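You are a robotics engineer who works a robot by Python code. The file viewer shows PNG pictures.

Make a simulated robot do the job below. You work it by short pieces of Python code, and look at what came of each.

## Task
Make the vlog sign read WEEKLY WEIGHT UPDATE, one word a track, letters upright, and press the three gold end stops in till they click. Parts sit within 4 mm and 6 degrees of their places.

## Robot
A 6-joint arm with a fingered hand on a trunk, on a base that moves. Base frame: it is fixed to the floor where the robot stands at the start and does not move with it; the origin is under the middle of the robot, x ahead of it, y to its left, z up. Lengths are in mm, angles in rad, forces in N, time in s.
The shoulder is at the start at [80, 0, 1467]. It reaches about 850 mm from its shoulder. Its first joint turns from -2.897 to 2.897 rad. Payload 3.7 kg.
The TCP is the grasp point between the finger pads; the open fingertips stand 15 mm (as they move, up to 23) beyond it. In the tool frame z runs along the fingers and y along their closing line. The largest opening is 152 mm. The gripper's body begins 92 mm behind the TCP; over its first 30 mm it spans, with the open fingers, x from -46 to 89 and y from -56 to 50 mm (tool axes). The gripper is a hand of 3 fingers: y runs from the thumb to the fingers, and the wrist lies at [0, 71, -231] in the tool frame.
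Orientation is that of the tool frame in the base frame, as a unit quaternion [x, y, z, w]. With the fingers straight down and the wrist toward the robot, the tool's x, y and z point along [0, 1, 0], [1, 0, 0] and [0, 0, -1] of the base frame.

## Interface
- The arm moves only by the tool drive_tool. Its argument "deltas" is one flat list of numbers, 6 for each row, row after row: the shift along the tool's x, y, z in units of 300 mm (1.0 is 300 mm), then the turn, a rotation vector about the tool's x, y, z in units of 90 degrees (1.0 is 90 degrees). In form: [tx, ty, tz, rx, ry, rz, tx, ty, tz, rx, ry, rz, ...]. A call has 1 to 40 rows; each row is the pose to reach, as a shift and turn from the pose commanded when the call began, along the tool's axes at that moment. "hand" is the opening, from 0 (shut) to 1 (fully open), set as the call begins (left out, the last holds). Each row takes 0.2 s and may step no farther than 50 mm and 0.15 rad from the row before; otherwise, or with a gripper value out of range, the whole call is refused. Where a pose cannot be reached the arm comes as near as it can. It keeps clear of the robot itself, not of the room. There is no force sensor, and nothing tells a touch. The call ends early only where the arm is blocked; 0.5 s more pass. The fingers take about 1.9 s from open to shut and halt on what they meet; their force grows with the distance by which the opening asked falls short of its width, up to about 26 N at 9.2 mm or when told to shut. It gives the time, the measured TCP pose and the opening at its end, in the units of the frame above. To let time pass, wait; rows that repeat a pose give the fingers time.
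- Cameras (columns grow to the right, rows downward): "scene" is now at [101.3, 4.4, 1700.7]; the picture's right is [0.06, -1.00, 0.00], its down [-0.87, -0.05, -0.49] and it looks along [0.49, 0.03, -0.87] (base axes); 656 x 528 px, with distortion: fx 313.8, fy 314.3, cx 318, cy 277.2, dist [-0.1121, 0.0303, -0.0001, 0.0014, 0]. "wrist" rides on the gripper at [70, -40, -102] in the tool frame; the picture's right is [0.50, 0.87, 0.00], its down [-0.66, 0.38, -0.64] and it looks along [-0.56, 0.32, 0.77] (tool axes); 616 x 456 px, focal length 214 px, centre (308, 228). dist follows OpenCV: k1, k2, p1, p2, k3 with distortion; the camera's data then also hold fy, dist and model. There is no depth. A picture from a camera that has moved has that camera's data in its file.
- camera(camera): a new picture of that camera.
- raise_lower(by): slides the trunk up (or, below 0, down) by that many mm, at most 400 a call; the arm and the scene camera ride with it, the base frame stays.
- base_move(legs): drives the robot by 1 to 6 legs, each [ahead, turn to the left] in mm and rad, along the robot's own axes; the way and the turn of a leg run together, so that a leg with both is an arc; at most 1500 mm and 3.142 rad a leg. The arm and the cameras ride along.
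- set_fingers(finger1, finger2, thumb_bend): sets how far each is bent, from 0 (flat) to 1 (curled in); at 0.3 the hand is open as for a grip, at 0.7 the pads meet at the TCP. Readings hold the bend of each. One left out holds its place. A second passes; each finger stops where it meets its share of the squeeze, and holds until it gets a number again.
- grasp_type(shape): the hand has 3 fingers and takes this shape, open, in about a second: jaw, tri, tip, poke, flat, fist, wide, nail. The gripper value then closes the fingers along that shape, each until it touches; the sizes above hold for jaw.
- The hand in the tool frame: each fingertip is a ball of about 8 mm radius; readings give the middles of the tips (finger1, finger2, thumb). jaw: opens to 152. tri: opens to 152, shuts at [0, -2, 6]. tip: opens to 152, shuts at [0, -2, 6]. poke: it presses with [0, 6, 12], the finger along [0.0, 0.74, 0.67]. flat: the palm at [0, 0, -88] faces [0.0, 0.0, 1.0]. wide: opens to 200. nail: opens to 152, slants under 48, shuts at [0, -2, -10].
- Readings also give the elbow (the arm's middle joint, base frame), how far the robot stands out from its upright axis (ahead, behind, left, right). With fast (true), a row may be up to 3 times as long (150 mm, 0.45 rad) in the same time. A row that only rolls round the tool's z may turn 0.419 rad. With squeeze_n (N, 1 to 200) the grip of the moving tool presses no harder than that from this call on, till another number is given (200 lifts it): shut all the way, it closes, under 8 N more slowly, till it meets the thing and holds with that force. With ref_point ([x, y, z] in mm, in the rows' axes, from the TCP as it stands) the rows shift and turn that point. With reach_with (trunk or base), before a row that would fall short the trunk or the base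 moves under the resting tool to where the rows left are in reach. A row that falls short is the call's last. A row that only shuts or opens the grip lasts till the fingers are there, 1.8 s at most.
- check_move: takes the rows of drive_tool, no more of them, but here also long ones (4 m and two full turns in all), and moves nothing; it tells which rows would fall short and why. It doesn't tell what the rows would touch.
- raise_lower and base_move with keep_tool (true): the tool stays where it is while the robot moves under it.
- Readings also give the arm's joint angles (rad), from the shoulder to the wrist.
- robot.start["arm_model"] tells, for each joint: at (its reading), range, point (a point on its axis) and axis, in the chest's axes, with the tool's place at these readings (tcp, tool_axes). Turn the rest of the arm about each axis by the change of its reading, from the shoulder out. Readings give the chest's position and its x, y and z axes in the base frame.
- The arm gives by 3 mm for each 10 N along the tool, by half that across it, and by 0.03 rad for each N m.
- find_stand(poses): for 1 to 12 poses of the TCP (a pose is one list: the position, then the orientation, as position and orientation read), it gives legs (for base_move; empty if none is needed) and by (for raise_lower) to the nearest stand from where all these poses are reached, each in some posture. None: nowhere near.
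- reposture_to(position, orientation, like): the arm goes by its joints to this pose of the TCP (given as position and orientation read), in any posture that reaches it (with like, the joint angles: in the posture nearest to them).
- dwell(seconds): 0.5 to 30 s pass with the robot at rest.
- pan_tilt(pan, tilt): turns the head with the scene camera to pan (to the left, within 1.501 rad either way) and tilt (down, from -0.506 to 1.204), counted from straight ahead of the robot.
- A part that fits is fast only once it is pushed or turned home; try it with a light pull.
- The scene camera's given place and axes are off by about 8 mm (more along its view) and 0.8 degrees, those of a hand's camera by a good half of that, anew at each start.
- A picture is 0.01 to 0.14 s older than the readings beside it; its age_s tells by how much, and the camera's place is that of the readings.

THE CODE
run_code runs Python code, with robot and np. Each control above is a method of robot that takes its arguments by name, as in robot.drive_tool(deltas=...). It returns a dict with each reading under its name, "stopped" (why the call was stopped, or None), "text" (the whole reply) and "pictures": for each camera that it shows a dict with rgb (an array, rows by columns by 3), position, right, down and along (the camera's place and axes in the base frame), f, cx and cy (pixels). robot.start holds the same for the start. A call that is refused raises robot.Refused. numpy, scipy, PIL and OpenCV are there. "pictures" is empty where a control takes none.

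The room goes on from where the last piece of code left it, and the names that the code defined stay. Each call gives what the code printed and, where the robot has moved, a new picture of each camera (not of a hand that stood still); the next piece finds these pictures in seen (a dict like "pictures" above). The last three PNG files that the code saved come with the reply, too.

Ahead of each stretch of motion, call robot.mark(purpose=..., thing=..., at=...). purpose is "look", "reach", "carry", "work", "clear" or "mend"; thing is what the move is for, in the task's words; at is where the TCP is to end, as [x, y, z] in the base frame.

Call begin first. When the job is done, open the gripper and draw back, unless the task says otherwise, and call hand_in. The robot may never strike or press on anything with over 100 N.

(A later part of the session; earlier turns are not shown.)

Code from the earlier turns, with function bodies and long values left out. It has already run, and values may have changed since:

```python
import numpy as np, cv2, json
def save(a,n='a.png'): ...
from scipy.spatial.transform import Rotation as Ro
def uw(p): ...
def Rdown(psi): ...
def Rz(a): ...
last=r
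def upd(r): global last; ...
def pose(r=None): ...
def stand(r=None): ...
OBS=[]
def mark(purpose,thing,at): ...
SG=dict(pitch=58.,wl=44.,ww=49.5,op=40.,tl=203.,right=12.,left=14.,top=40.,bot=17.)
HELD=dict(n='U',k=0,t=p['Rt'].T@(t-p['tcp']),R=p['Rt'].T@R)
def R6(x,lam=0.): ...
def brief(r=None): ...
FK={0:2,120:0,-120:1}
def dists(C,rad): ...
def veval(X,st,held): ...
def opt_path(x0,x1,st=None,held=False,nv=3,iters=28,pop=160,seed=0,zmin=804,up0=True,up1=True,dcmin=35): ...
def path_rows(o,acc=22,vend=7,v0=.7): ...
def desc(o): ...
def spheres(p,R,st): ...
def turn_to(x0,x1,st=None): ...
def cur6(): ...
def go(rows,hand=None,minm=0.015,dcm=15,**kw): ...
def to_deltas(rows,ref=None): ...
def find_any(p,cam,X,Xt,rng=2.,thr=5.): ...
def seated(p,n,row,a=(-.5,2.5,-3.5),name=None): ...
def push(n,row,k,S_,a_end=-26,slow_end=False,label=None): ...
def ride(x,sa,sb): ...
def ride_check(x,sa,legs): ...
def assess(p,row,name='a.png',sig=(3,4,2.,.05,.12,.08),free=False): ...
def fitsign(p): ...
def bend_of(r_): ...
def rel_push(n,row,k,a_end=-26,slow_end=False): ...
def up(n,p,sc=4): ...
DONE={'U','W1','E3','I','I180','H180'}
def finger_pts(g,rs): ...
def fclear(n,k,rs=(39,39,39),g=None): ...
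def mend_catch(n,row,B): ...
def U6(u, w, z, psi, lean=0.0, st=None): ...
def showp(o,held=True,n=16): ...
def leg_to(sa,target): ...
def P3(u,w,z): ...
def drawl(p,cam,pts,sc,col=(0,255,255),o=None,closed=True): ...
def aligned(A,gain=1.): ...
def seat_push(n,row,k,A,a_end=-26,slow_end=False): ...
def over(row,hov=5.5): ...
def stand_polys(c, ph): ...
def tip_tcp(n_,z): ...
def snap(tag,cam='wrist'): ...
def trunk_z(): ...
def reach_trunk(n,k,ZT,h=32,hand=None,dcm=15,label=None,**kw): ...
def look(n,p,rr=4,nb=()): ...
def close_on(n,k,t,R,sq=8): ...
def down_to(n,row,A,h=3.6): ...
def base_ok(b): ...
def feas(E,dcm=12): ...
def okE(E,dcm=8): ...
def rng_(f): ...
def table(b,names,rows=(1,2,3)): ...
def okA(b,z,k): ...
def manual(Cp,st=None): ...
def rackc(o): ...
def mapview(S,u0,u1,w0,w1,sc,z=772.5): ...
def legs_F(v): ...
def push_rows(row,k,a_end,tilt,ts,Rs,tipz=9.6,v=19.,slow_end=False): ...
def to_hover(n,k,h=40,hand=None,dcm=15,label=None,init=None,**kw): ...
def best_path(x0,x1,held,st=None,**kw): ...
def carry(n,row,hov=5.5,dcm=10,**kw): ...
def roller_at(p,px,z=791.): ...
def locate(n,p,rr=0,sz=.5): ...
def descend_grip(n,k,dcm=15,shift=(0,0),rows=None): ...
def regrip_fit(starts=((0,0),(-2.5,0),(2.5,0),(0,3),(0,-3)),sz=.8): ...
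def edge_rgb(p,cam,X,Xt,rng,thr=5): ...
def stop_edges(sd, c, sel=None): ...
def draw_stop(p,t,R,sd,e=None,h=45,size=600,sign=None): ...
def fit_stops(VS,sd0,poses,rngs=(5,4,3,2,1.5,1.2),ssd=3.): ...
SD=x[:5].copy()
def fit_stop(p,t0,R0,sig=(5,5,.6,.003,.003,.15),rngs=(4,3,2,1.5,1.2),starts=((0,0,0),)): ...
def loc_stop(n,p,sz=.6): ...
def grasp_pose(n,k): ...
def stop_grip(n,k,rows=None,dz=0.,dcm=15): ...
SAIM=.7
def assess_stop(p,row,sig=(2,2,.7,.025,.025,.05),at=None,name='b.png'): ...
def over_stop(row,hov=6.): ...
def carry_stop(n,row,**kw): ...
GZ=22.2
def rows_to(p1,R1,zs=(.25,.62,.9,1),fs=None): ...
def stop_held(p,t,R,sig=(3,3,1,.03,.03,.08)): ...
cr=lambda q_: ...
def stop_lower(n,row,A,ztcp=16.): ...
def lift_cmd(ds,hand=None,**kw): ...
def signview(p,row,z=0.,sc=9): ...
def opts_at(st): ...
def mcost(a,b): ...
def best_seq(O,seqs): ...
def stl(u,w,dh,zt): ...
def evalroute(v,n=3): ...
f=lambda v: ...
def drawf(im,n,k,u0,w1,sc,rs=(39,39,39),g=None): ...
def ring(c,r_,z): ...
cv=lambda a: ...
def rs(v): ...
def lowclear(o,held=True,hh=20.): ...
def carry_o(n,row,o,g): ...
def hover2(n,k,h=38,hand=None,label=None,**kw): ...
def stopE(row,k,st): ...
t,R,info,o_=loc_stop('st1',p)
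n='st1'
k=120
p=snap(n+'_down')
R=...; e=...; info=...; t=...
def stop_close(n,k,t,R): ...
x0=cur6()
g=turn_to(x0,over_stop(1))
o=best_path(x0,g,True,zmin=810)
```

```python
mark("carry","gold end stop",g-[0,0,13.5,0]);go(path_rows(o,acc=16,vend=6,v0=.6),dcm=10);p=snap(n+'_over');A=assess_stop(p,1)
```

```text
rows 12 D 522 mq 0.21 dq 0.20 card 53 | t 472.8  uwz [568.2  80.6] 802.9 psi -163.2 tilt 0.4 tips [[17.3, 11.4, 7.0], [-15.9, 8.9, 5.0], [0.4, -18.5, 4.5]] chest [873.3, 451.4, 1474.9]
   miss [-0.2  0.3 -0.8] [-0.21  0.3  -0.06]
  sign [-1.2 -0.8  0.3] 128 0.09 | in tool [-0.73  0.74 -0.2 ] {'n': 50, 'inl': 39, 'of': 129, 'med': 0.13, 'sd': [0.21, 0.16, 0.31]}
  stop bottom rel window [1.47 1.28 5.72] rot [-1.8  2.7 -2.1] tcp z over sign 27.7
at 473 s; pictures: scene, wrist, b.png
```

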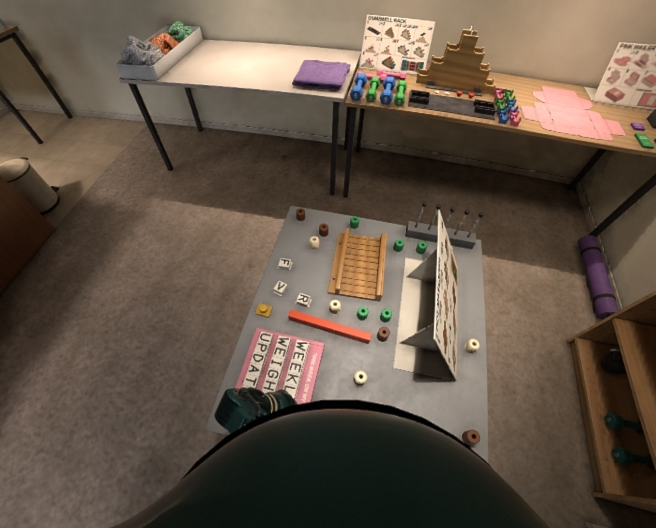

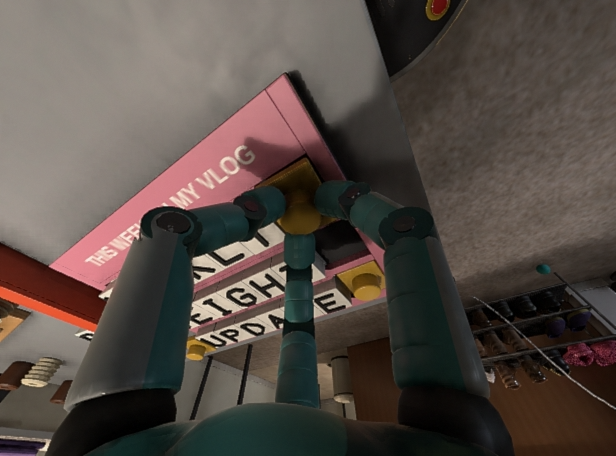

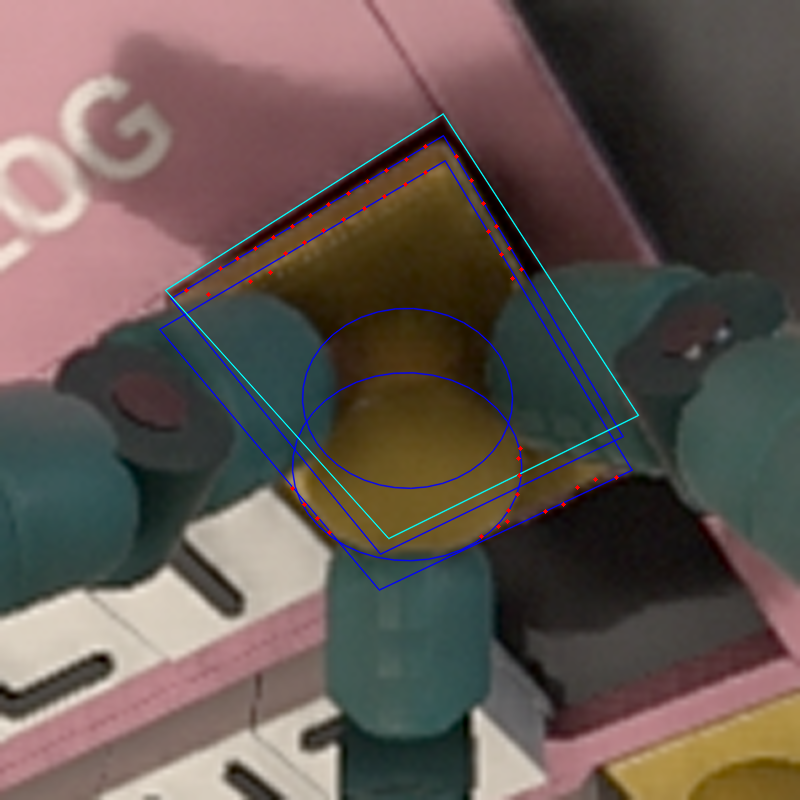

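```python
def stop_align(n,row,A,ztcp=24.6,gain=.9):
    p0,R0=pose();Rs=A['Rs'];d=Rs@np.array([np.clip(SAIM+.3-A['off'][0],-4,4)*gain,-A['off'][1]*gain,0]);dR=Rz(-np.radians(A['rv'][2])*(abs(A['rv'][2])>.6));rv=Ro.from_matrix(dR@R0).as_rotvec()
    go(np.array([np.r_[(p0+d)[:2],A['ts'][2]+ztcp,rv]]));HELD.update(t=A['tt'],R=A['Rt']);return assess_stop(snap(n+'_over'),row)
A=stop_align(n,1,A)
```

```text
rows 1 D 500 mq 0.28 dq 0.03 card 334 | t 473.3  uwz [570.1  79.4] 800.1 psi -161.0 tilt 0.3 tips [[17.3, 11.4, 7.0], [-15.9, 8.9, 5.0], [0.4, -18.5, 4.5]] chest [873.6, 451.3, 1474.9]
   miss [0.9 1.4 0.3] [ 0.1  -0.06  0.06]
  sign [ 0.6 -1.3  1. ] 135 0.08 | in tool [-0.88  0.56 -0.68] {'n': 44, 'inl': 37, 'of': 132, 'med': 0.08, 'sd': [0.16, 0.15, 0.36]}
  stop bottom rel window [0.82 0.04 2.81] rot [-2.3  4.4 -0.9] tcp z over sign 24.2
at 473 s; pictures: scene, wrist, b.png
```

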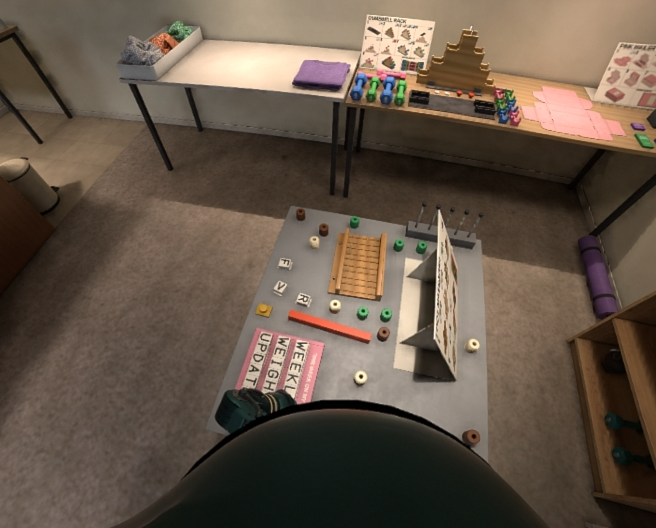

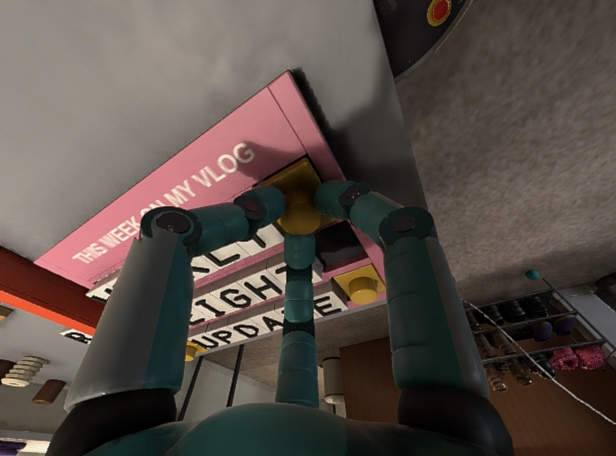

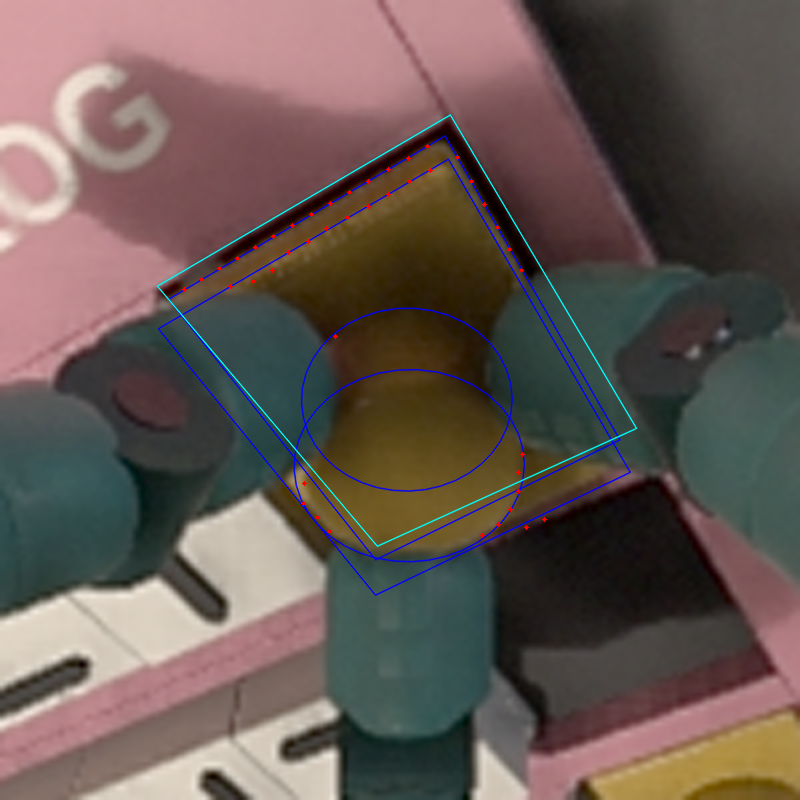

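```python
def stop_down(n,row,A,ztcp=16.):
    p0,R0=pose();Rs=A['Rs'];d=Rs@np.array([np.clip(SAIM+.3-A['off'][0],-4,4)*.7,-A['off'][1]*.8,0]);dR=Rz(-.6*np.radians(A['rv'][2]));rv=Ro.from_matrix(dR@R0).as_rotvec();z0=A['ts'][2]
    go(np.array([np.r_[(p0+d)[:2],z0+z,rv] for z in (min(23,p0[2]-z0-.5),20.5,ztcp+1.2,ztcp)]))
    p1=snap(n+'_in');ts,Rs,i1=fitsign(p1);print('tcp over sign %.1f'%(p1['tcp'][2]-ts[2]),'rel window',np.round(Rs.T@(p1['tcp']-(ts+Rs@[0,(2-row)*SG['pitch'],0])),1));return p1
p0_=OBS[-1];p1=stop_down(n,1,A)
save(np.hstack([cr(p0_),cr(p1)]),'a.png');save(signview(p1,1),'c.png')
```

```text
rows 4 D 507 mq 0.29 dq 0.02 card 336 | t 474.5  uwz [569.4  79.9] 791.7 psi -160.6 tilt 0.3 tips [[17.3, 11.4, 7.0], [-15.9, 8.9, 5.0], [0.4, -18.5, 4.5]] chest [873.3, 451.5, 1475.0]
   miss [-0.8 -0.4 -0.2] [ 0.   0.  -0.1]
tcp over sign 16.0 rel window [ 1.3  0.9 16.1]
at 474 s; pictures: scene, wrist, a.png, c.png
```

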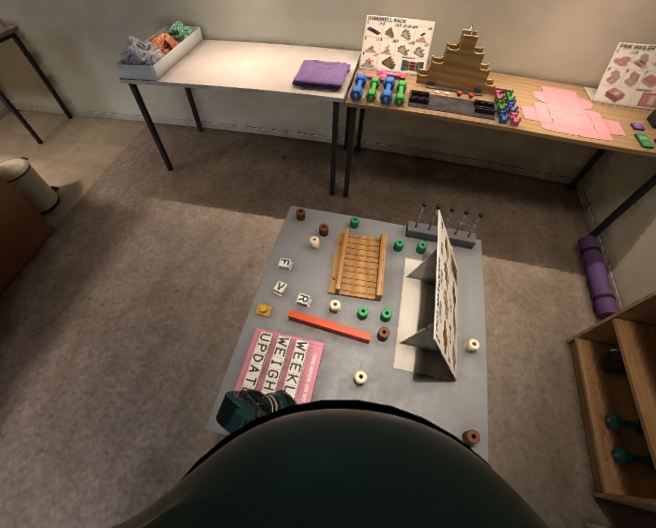

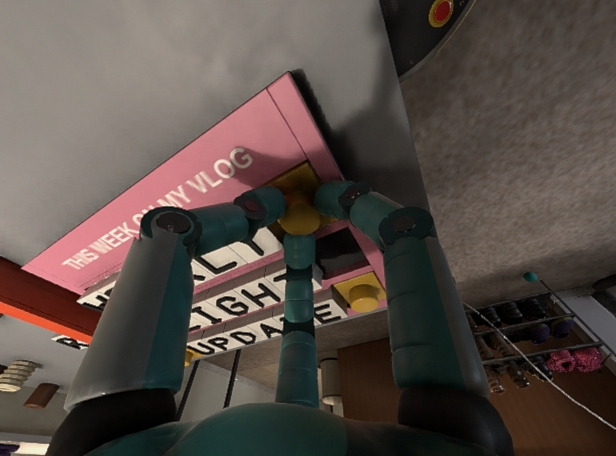

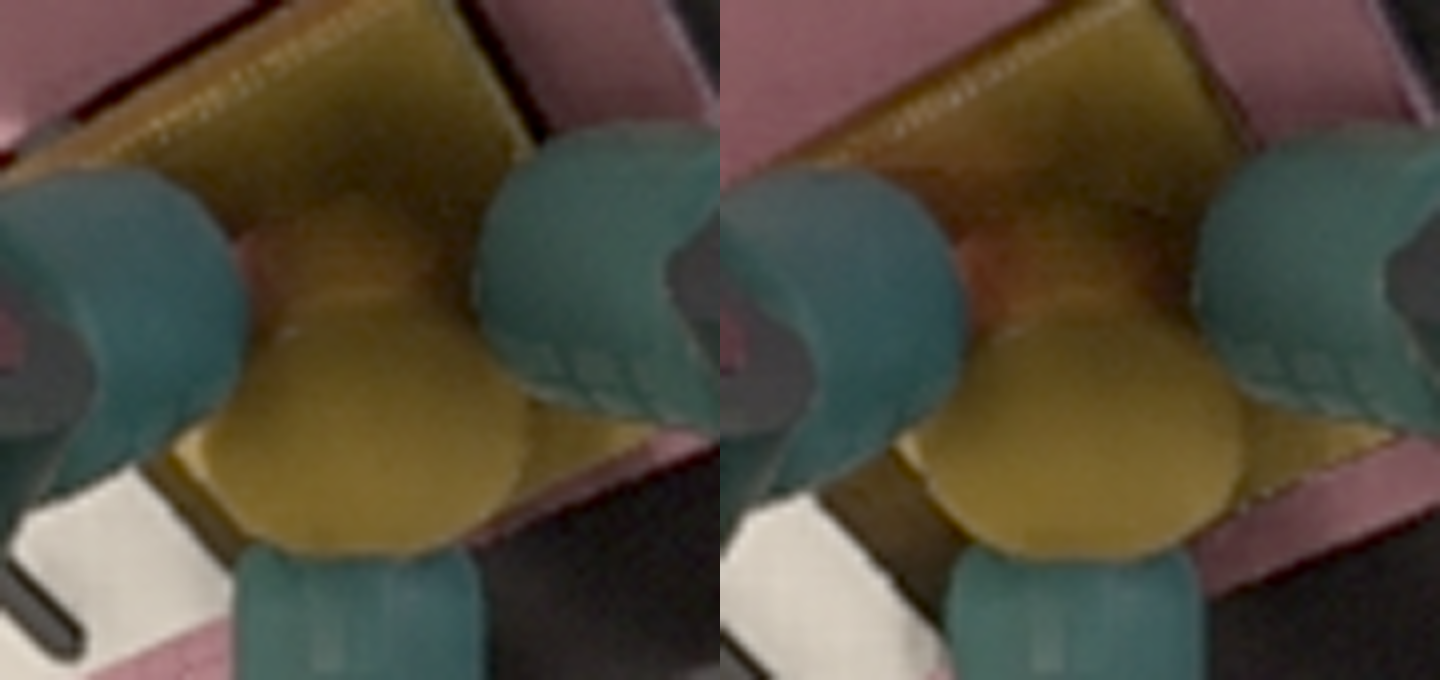

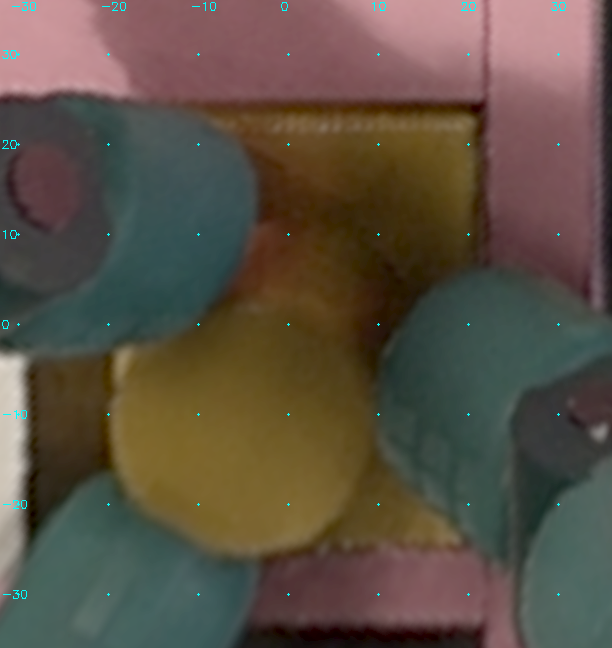

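```python
mark("work","gold end stop",pose()[0]-[0,0,3]);z0=pose()[0][2]
lift_cmd((-2.5,-5,-7.5,-10,-11,-11));p2=snap(n+'_pressed');ts,Rs,i1=fitsign(p2)
print('moved %.1f of 11; tcp over sign %.1f'%(z0-pose()[0][2],p2['tcp'][2]-ts[2]),'sign z',ts[2],last['stopped'])
save(np.hstack([signview(p1,1),signview(p2,1)]),'c.png')
```

```text
t 475.7  uwz [569.7  79.3] 788.6 psi -160.8 tilt 0.3 tips [[18.1, 10.3, 5.6], [-15.9, 8.9, 5.0], [0.4, -18.5, 4.5]] chest [873.0, 453.1, 1475.7]
moved 3.1 of 11; tcp over sign 12.9 sign z 775.7438296776893 None
at 476 s; pictures: scene, wrist, c.png
```

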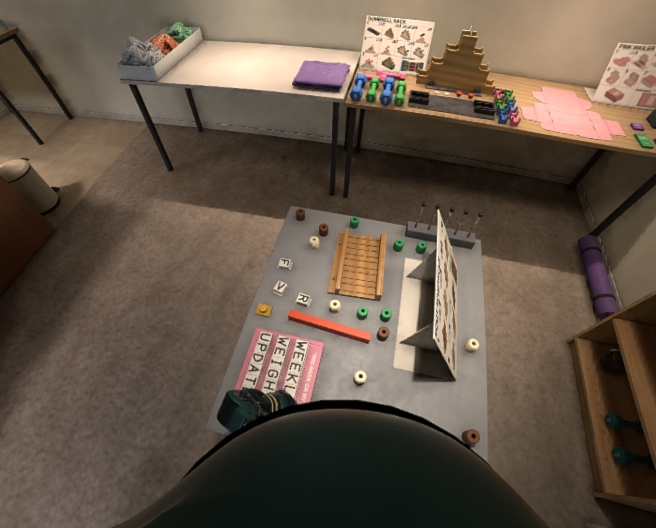

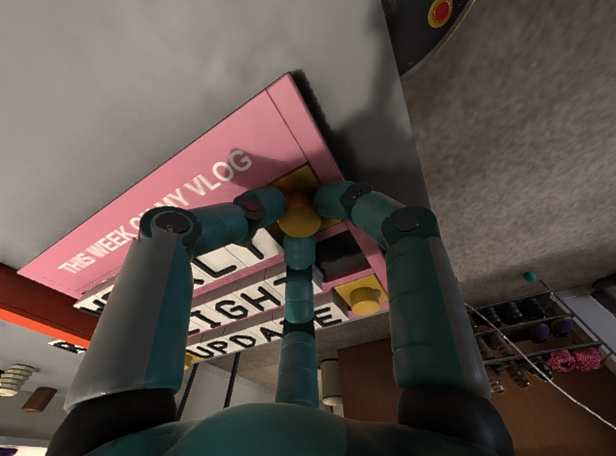

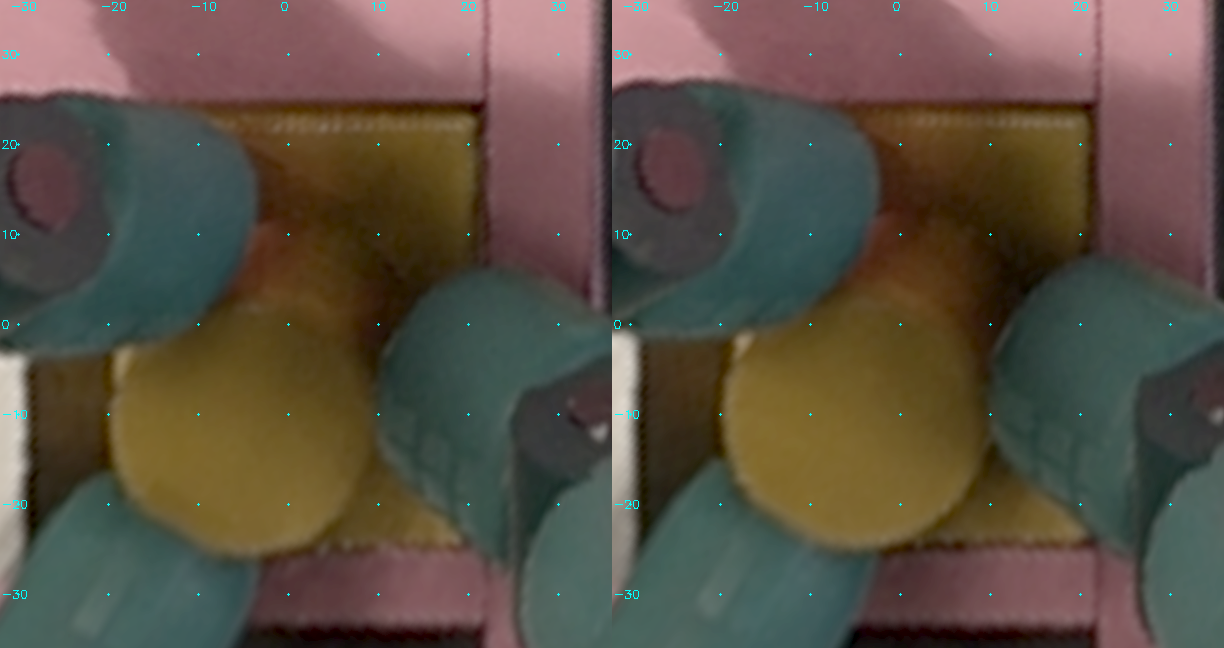

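```python
lift_cmd((4,8,11,13,13));p3=snap(n+'_pull');ts,Rs,i1=fitsign(p3)
print('tcp over sign %.1f (free would be 18.0)'%(p3['tcp'][2]-ts[2]),'tcp z',p3['tcp'][2],'start',z0)
save(np.hstack([signview(p1,1),signview(p2,1),signview(p3,1)]),'c.png')
print([q_['tag'] for q_ in OBS if q_['tag'].startswith('st')])
```

```text
t 477.0  uwz [569.2  81.7] 793.2 psi -160.6 tilt 0.3 tips [[18.0, 9.8, 7.4], [-17.7, 9.2, 5.3], [0.4, -17.4, 4.2]] chest [874.4, 450.5, 1475.9]
tcp over sign 16.4 (free would be 18.0) tcp z 793.2 start 791.7
['st3_hover', 'st3_down', 'st3_grip', 'st3_over', 'st3_hover', 'st3_down', 'st3_grip', 'st3_lift', 'st3_over', 'st3_in', 'st3_press', 'st3_pull', 'st3_rel', 'st1_hover', 'st1_down', 'st1_held', 'st1_over', 'st1_over', 'st1_in', 'st1_pressed', 'st1_pull']
at 477 s; pictures: scene, wrist, c.png
```

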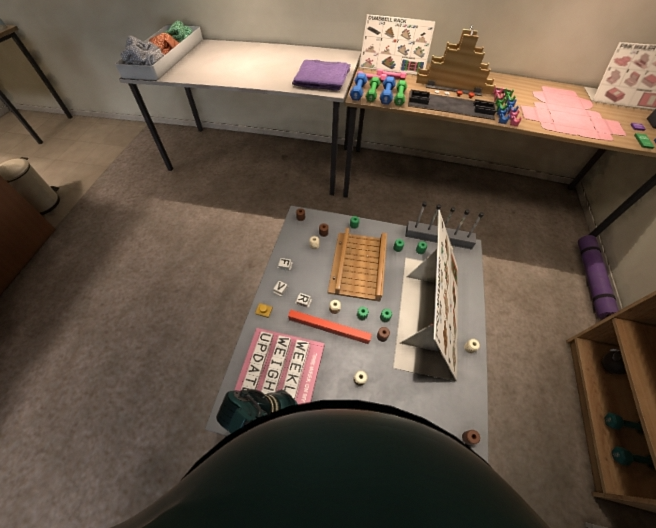

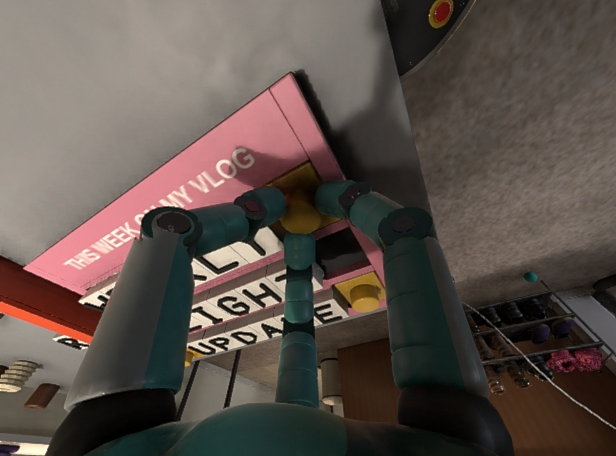

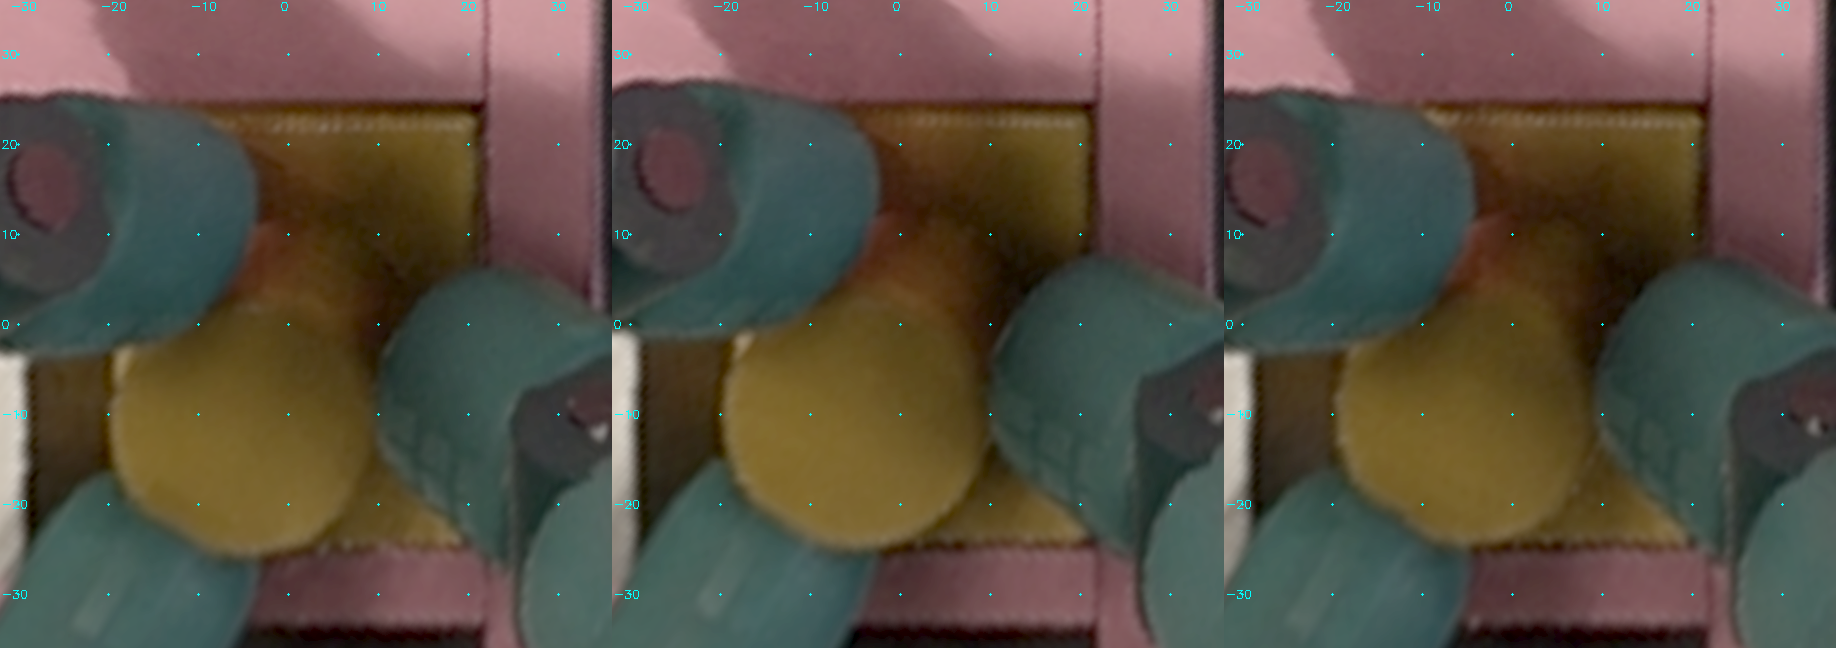

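```python
mark("clear","gold end stop",pose()[0])
upd(robot.drive_tool(deltas=[0.]*6,hand=.225));brief();DONE.add('st1');p4=snap('st1_rel')
ts,Rs,i1=fitsign(p4)
for row in (1,3):
    wc=ts+Rs@[0,(2-row)*SG['pitch'],0];t_,R_,i_,e_=fit_stop(p4,wc+Rs@[1,0,-7.5],Rs,sig=(2,1,2,.005,.005,.01),rngs=(3,2,1.5,1.2));print(row,np.round(Rs.T@(t_-wc),2),i_)
q3=[q_ for q_ in OBS if q_['tag']=='st3_rel'][0]
save(np.hstack([signview(p3,1),signview(p4,1),signview(q3,3)]),'c.png')
st=stand()
for dk in (-6,0,6):
    for zt in (1280,1260,1250,1240,1230):
        g=np.r_[grasp_pose('st2',120+dk),0,0];E=veval(np.array([g,g+[0,0,34,0,0,0]]),st[:3]+[zt],False);print(dk,zt,E['D'].round(),E['mq'].round(2),E['elz'].round(),end=' | ')
    print()
print(fclear('st2',120,(26,26,26)))
```

```text
t 478.4  uwz [568.5  79.5] 792.8 psi -160.6 tilt 0.3 tips [[22.1, 12.6, 6.8], [-21.4, 11.3, 6.4], [-0.2, -24.8, 6.0]] chest [874.3, 449.7, 1475.1]
1 [ 1.27 -0.43 -7.61] {'n': 61, 'inl': 49, 'of': 128, 'med': 0.19, 'sd': [0.12, 0.16, 0.25]}
3 [ 0.91 -1.16 -8.09] {'n': 110, 'inl': 103, 'of': 128, 'med': 0.17, 'sd': [0.11, 0.45, 0.27]}
-6 1280 [617. 602.] [0.49 0.34] [1126. 1109.] | -6 1260 [608. 595.] [0.47 0.25] [1115. 1078.] | -6 1250 [604. 591.] [0.37 0.21] [1083. 1066.] | -6 1240 [600. 587.] [0.31 0.18] [1065. 1055.] | -6 1230 [596. 584.] [0.27 0.15] [1050. 1044.] | 
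0 1280 [610. 596.] [0.56 0.35] [1124. 1091.] | 0 1260 [601. 588.] [0.42 0.27] [1079. 1065.] | 0 1250 [597. 584.] [0.37 0.24] [1062. 1054.] | 0 1240 [593. 581.] [0.32 0.21] [1048. 1043.] | 0 1230 [589. 577.] [0.29 0.18] [1036. 1034.] | 
6 1280 [604. 589.] [0.53 0.37] [1096. 1077.] | 6 1260 [595. 581.] [0.43 0.31] [1061. 1054.] | 6 1250 [591. 577.] [0.39 0.28] [1048. 1043.] | 6 1240 [587. 574.] [0.35 0.25] [1036. 1033.] | 6 1230 [583. 570.] [0.32 0.22] [1024. 1024.] | 
[(np.float64(24.1), 'sign'), (np.float64(67.1), 'V'), (np.float64(46.8), 'bar')]
at 478 s; pictures: scene, wrist, c.png
```

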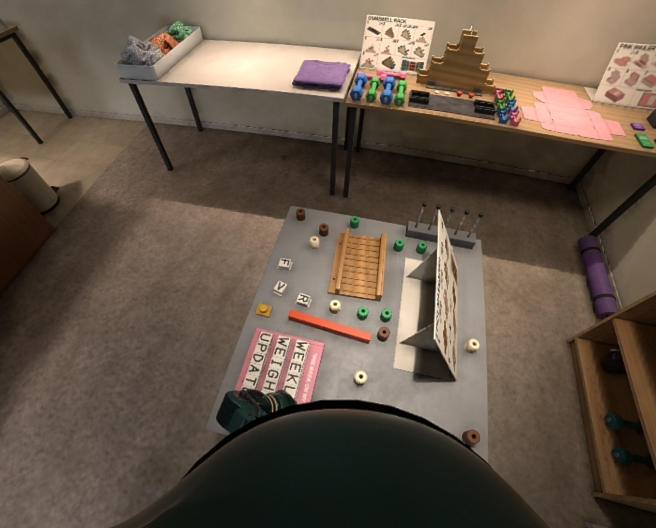

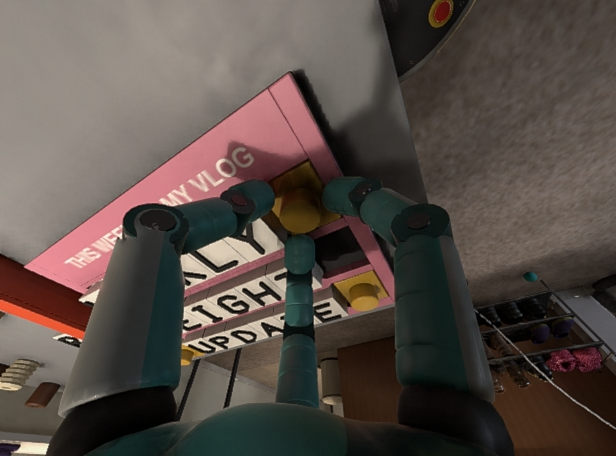

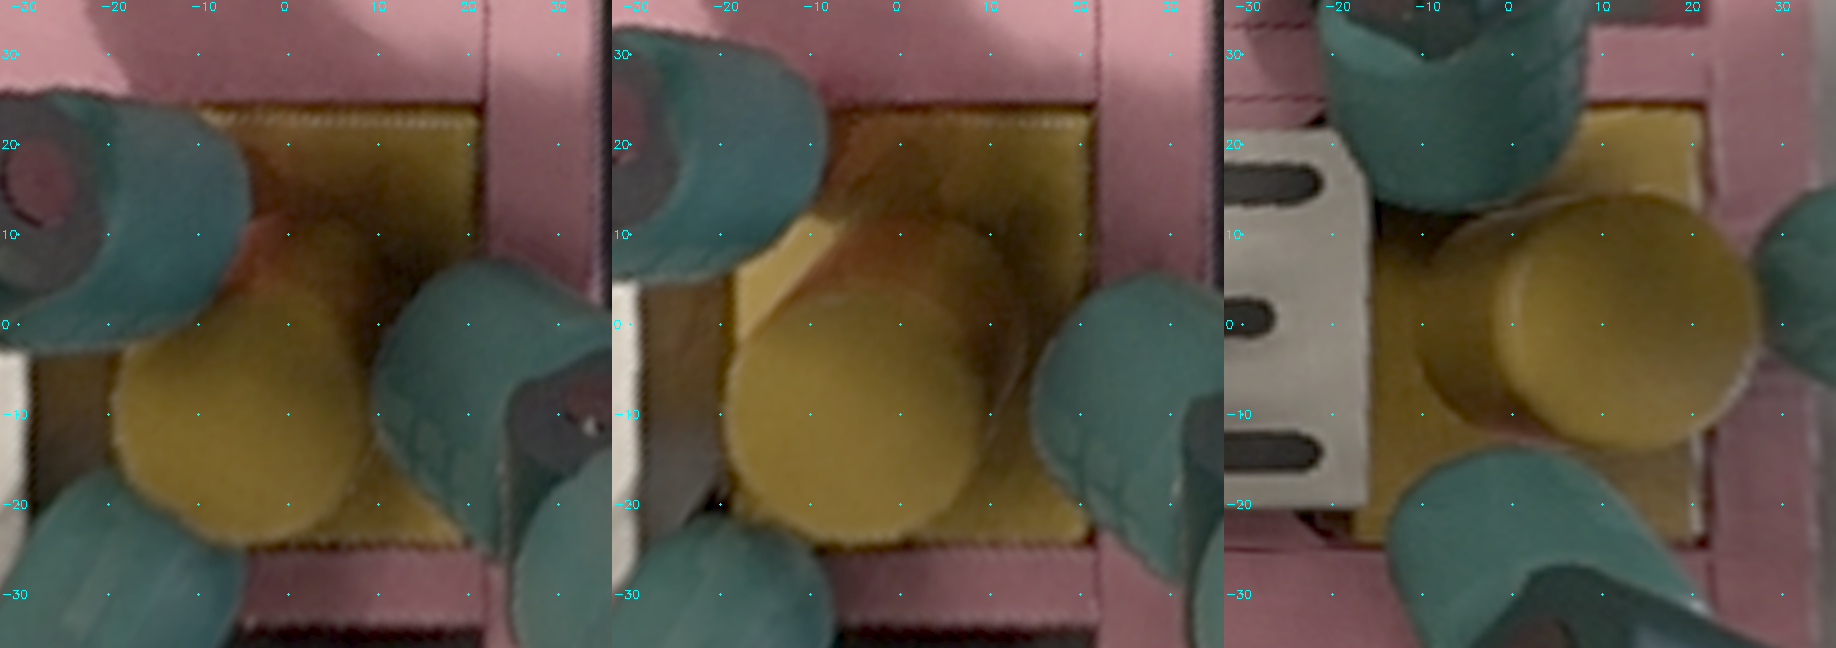

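```python
n='st2';k=120;KK=123;ZT=1250;h=34
dz=trunk_z()-ZT;g=grasp_pose(n,KK);x0=cur6();g1=turn_to(x0,g+[0,0,h+dz,0]);o=opt_path(x0,g1,up1=False);print(desc(o),'turn',round(np.degrees(g1[3]-x0[3])),lowclear(o,False));showp(o,False,10)
x=np.r_[g1,0,0];s_=stand();print([round(dists(*spheres(x[:3]-[0,0,d],R6(x),s_[:3]+[s_[3]-d])[:2])) for d in np.linspace(0,dz,5)])
rows=path_rows(o);print(np.c_[uw(rows[:,:3]),rows[:,2]].round());print(robot.check_move(deltas=to_deltas(rows))['text'])
```

```text
T 9 pen 0.0 card 278 col 70 mq 0.12 D 581 tilt 0 turn 3 (np.float64(140.9), 'roller378,85')
[568.  80.] 793 psi -161 tilt 0 [-0.98 -0.15  1.42 -0.57 -1.7  -0.92] D 505 dc 337 col 73 elz 1132 r 225
[572.  86.] 821 psi -161 tilt 0 [-0.96 -0.16  1.55 -0.59 -1.78 -1.  ] D 483 dc 326 col 70 elz 1133 r 230
[581. 105.] 843 psi -160 tilt 0 [-0.91 -0.13  1.61 -0.61 -1.83 -1.1 ] D 472 dc 318 col 76 elz 1132 r 248
[597. 134.] 864 psi -160 tilt 0 [-0.85 -0.06  1.62 -0.65 -1.85 -1.21] D 470 dc 314 col 91 elz 1132 r 276
[615. 169.] 887 psi -160 tilt 0 [-0.79  0.04  1.6  -0.67 -1.87 -1.31] D 474 dc 314 col 100 elz 1135 r 311
[635. 209.] 914 psi -160 tilt 0 [-0.73  0.15  1.55 -0.7  -1.89 -1.41] D 482 dc 303 col 113 elz 1143 r 351
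[656. 249.] 941 psi -159 tilt 0 [-0.69  0.28  1.47 -0.71 -1.89 -1.48] D 497 dc 286 col 127 elz 1157 r 393
[677. 290.] 968 psi -159 tilt 0 [-0.65  0.42  1.36 -0.72 -1.88 -1.53] D 516 dc 278 col 142 elz 1179 r 436
[701. 335.] 999 psi -158 tilt 0 [-0.62  0.6   1.17 -0.72 -1.85 -1.55] D 543 dc 281 col 159 elz 1213 r 485
[729. 388.] 1035 psi -158 tilt 0 [-0.59  0.84  0.83 -0.7  -1.75 -1.52] D 581 dc 301 col 179 elz 1274 r 542
[301, 260, 225, 200, 177]
[[ 569.   81.  807.]
 [ 578.   97.  837.]
 [ 595.  130.  861.]
 [ 612.  163.  883.]
 [ 629.  196.  906.]
 [ 646.  230.  928.]
 [ 664.  263.  950.]
 [ 681.  296.  973.]
 [ 698.  329.  995.]
 [ 715.  363. 1017.]
 [ 726.  384. 1032.]
 [ 729.  388. 1035.]]
every row is in reach
fingertips at the last pose, as now bent (base frame): [[1090.0, -96.0, 1029.0], [1105.0, -136.0, 1030.0], [1063.0, -130.0, 1030.0]]
at 478 s; pictures: scene, wrist
```

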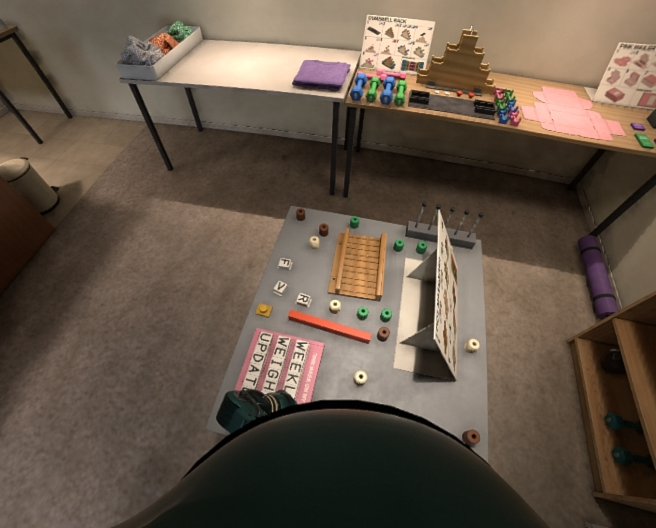

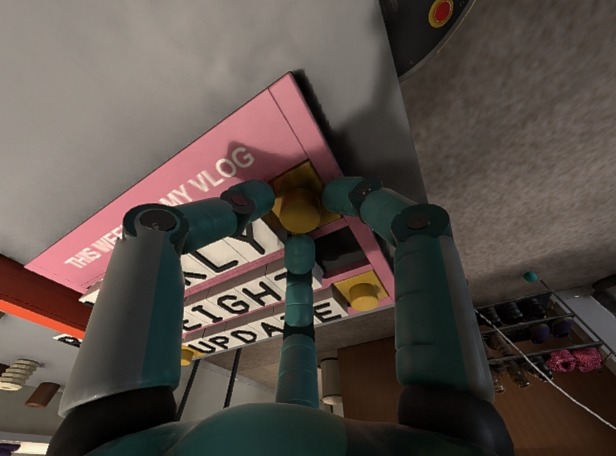

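```python
mark("reach","gold end stop",g);go(rows)
upd(robot.raise_lower(by=-float(dz)));brief();assert not last['stopped']
p=snap('st2_hover');t,R,info,o_=loc_stop('st2',p);save(o_,'a.png')
```

```text
rows 12 D 581 mq 0.12 dq 0.18 card 278 | t 481.3  uwz [730.9 388.1] 1035.7 psi -157.8 tilt 0.2 tips [[22.1, 12.6, 6.8], [-21.4, 11.3, 6.4], [-0.2, -24.8, 6.0]] chest [874.4, 449.7, 1475.1]
   miss [ 2.3 -0.1  0.9] [-0.16 -0.03  0.17]
t 484.3  uwz [731.8 389. ] 810.5 psi -157.7 tilt 0.2 tips [[22.1, 12.6, 6.8], [-21.4, 11.3, 6.4], [-0.2, -24.8, 6.0]] chest [874.0, 451.3, 1250.7]
   st2 [729.9 390.3] z 753.0 yaw 76.4 moved [ 0.9 -2.1] {'n': 122, 'inl': 100, 'of': 138, 'med': 0.21, 'sd': [0.08, 0.11, 0.24]}
at 484 s; pictures: scene, wrist, a.png
```

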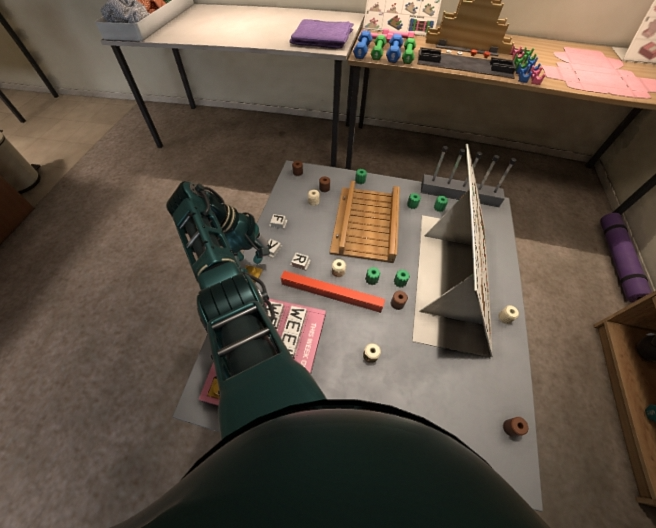

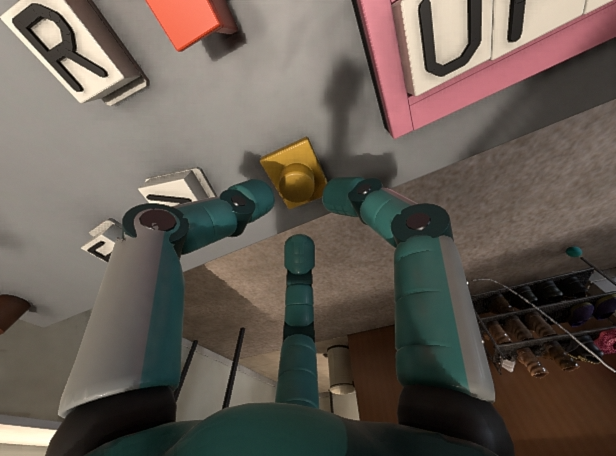

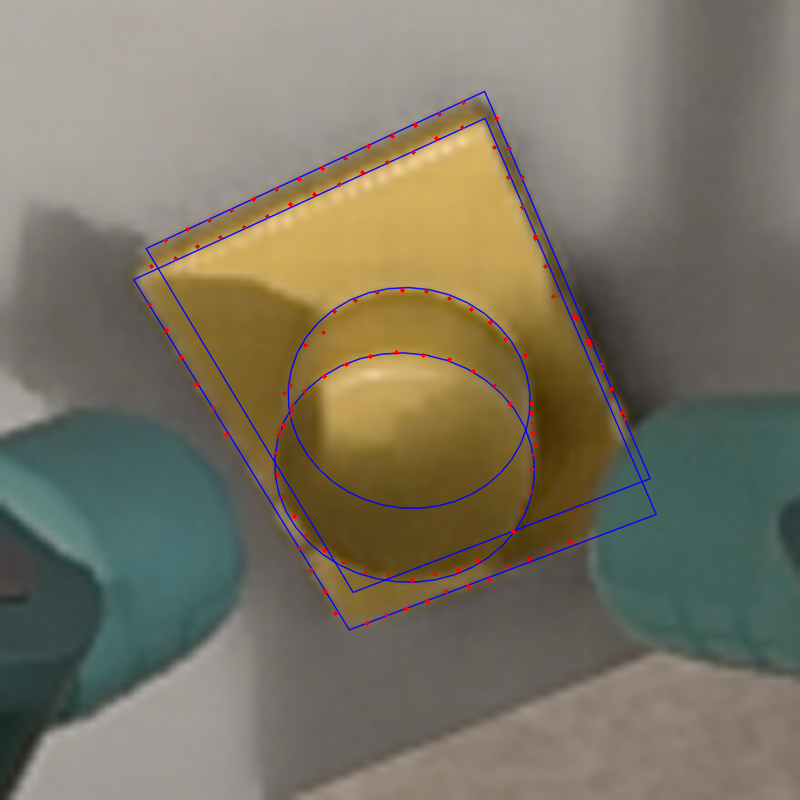

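```python
t[2]=753.1
go(rows_to(t+R@[0,0,GZ+.3],R@Rdown(np.radians(123.5))),hand=.27)
p=snap(n+'_down');t,R,info,e=fit_stop(p,t,R,sig=(4,4,1.,.003,.003,.08),rngs=(3,2,1.5,1.2),starts=((0,0,0),(1.5,0,0),(-1.5,0,0),(0,1.5,0),(0,-1.5,0)))
print(np.round(p['Rt'].T@(t-p['tcp'])-[0,0,GZ],2),t[2],info);save(draw_stop(p,t,R,SD,e,size=800),'a.png')
```

```text
rows 4 D 599 mq 0.30 dq 0.09 card 168 | t 485.6  uwz [729.  389.5] 775.5 psi -160.4 tilt 0.2 tips [[25.4, 14.1, 5.5], [-23.8, 14.6, 5.3], [0.0, -29.2, 5.1]] chest [874.5, 450.2, 1252.2]
   miss [-0.6  0.9 -0.1] [ 0.07  0.29 -0.31]
[-0.99  0.46  0.45] 752.8516066393513 {'n': 99, 'inl': 66, 'of': 127, 'med': 0.29, 'sd': [0.09, 0.13, 0.24]}
at 486 s; pictures: scene, wrist, a.png
```

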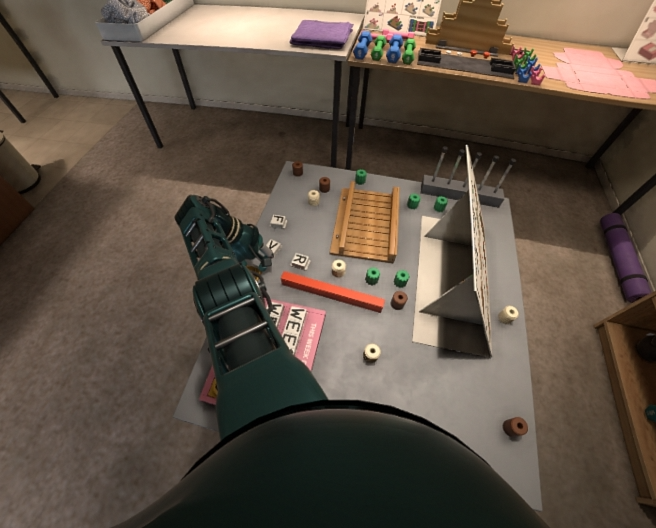

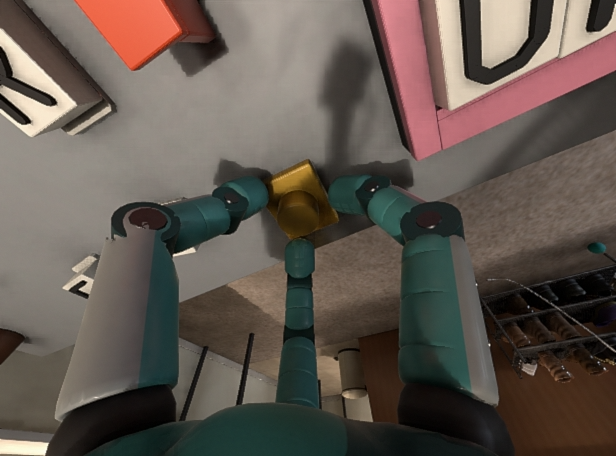

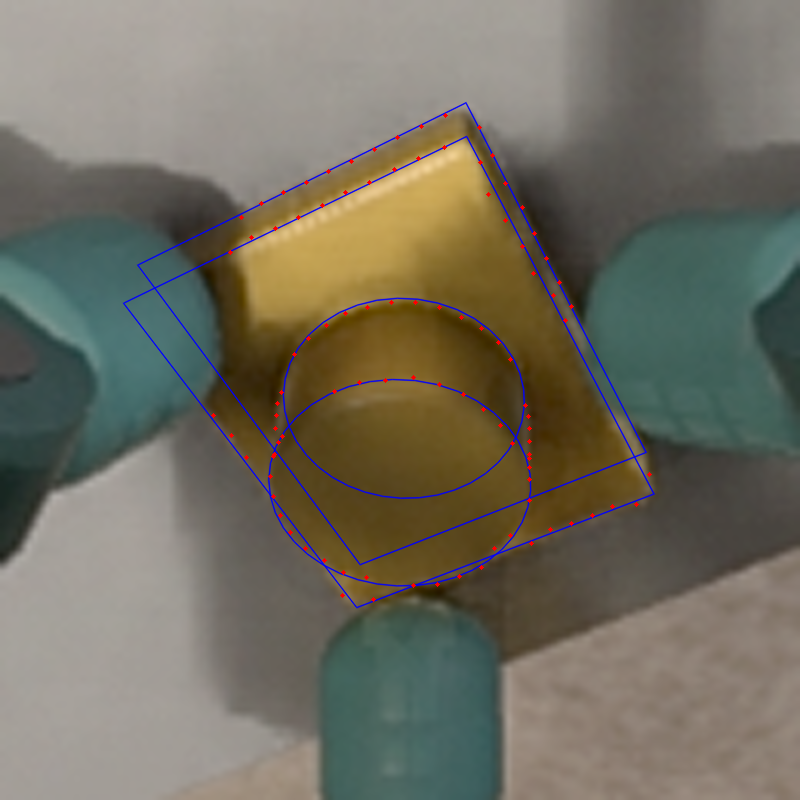

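```python
ph=stop_close(n,120,t,R)
```

```text
t 487.2  uwz [729.1 389.6] 775.5 psi -160.4 tilt 0.2 tips [[16.3, 9.5, 5.2], [-16.7, 8.5, 6.2], [0.4, -18.6, 5.6]] chest [874.5, 450.1, 1252.2]
t 488.1  uwz [729.1 389.6] 775.8 psi -160.4 tilt 0.2 tips [[18.4, 9.2, 6.6], [-16.7, 8.5, 6.2], [0.1, -17.6, 4.5]] chest [874.5, 450.2, 1252.2]
held [-0.51  1.18  0.11] tilt [ 1.4 -0.8] {'n': 63, 'inl': 46, 'of': 130, 'med': 0.18, 'sd': [0.17, 0.17, 0.33]} r [20.3 18.2 18.5] z [6.6 6.2 4.5]
at 488 s; pictures: scene, wrist, a.png
```

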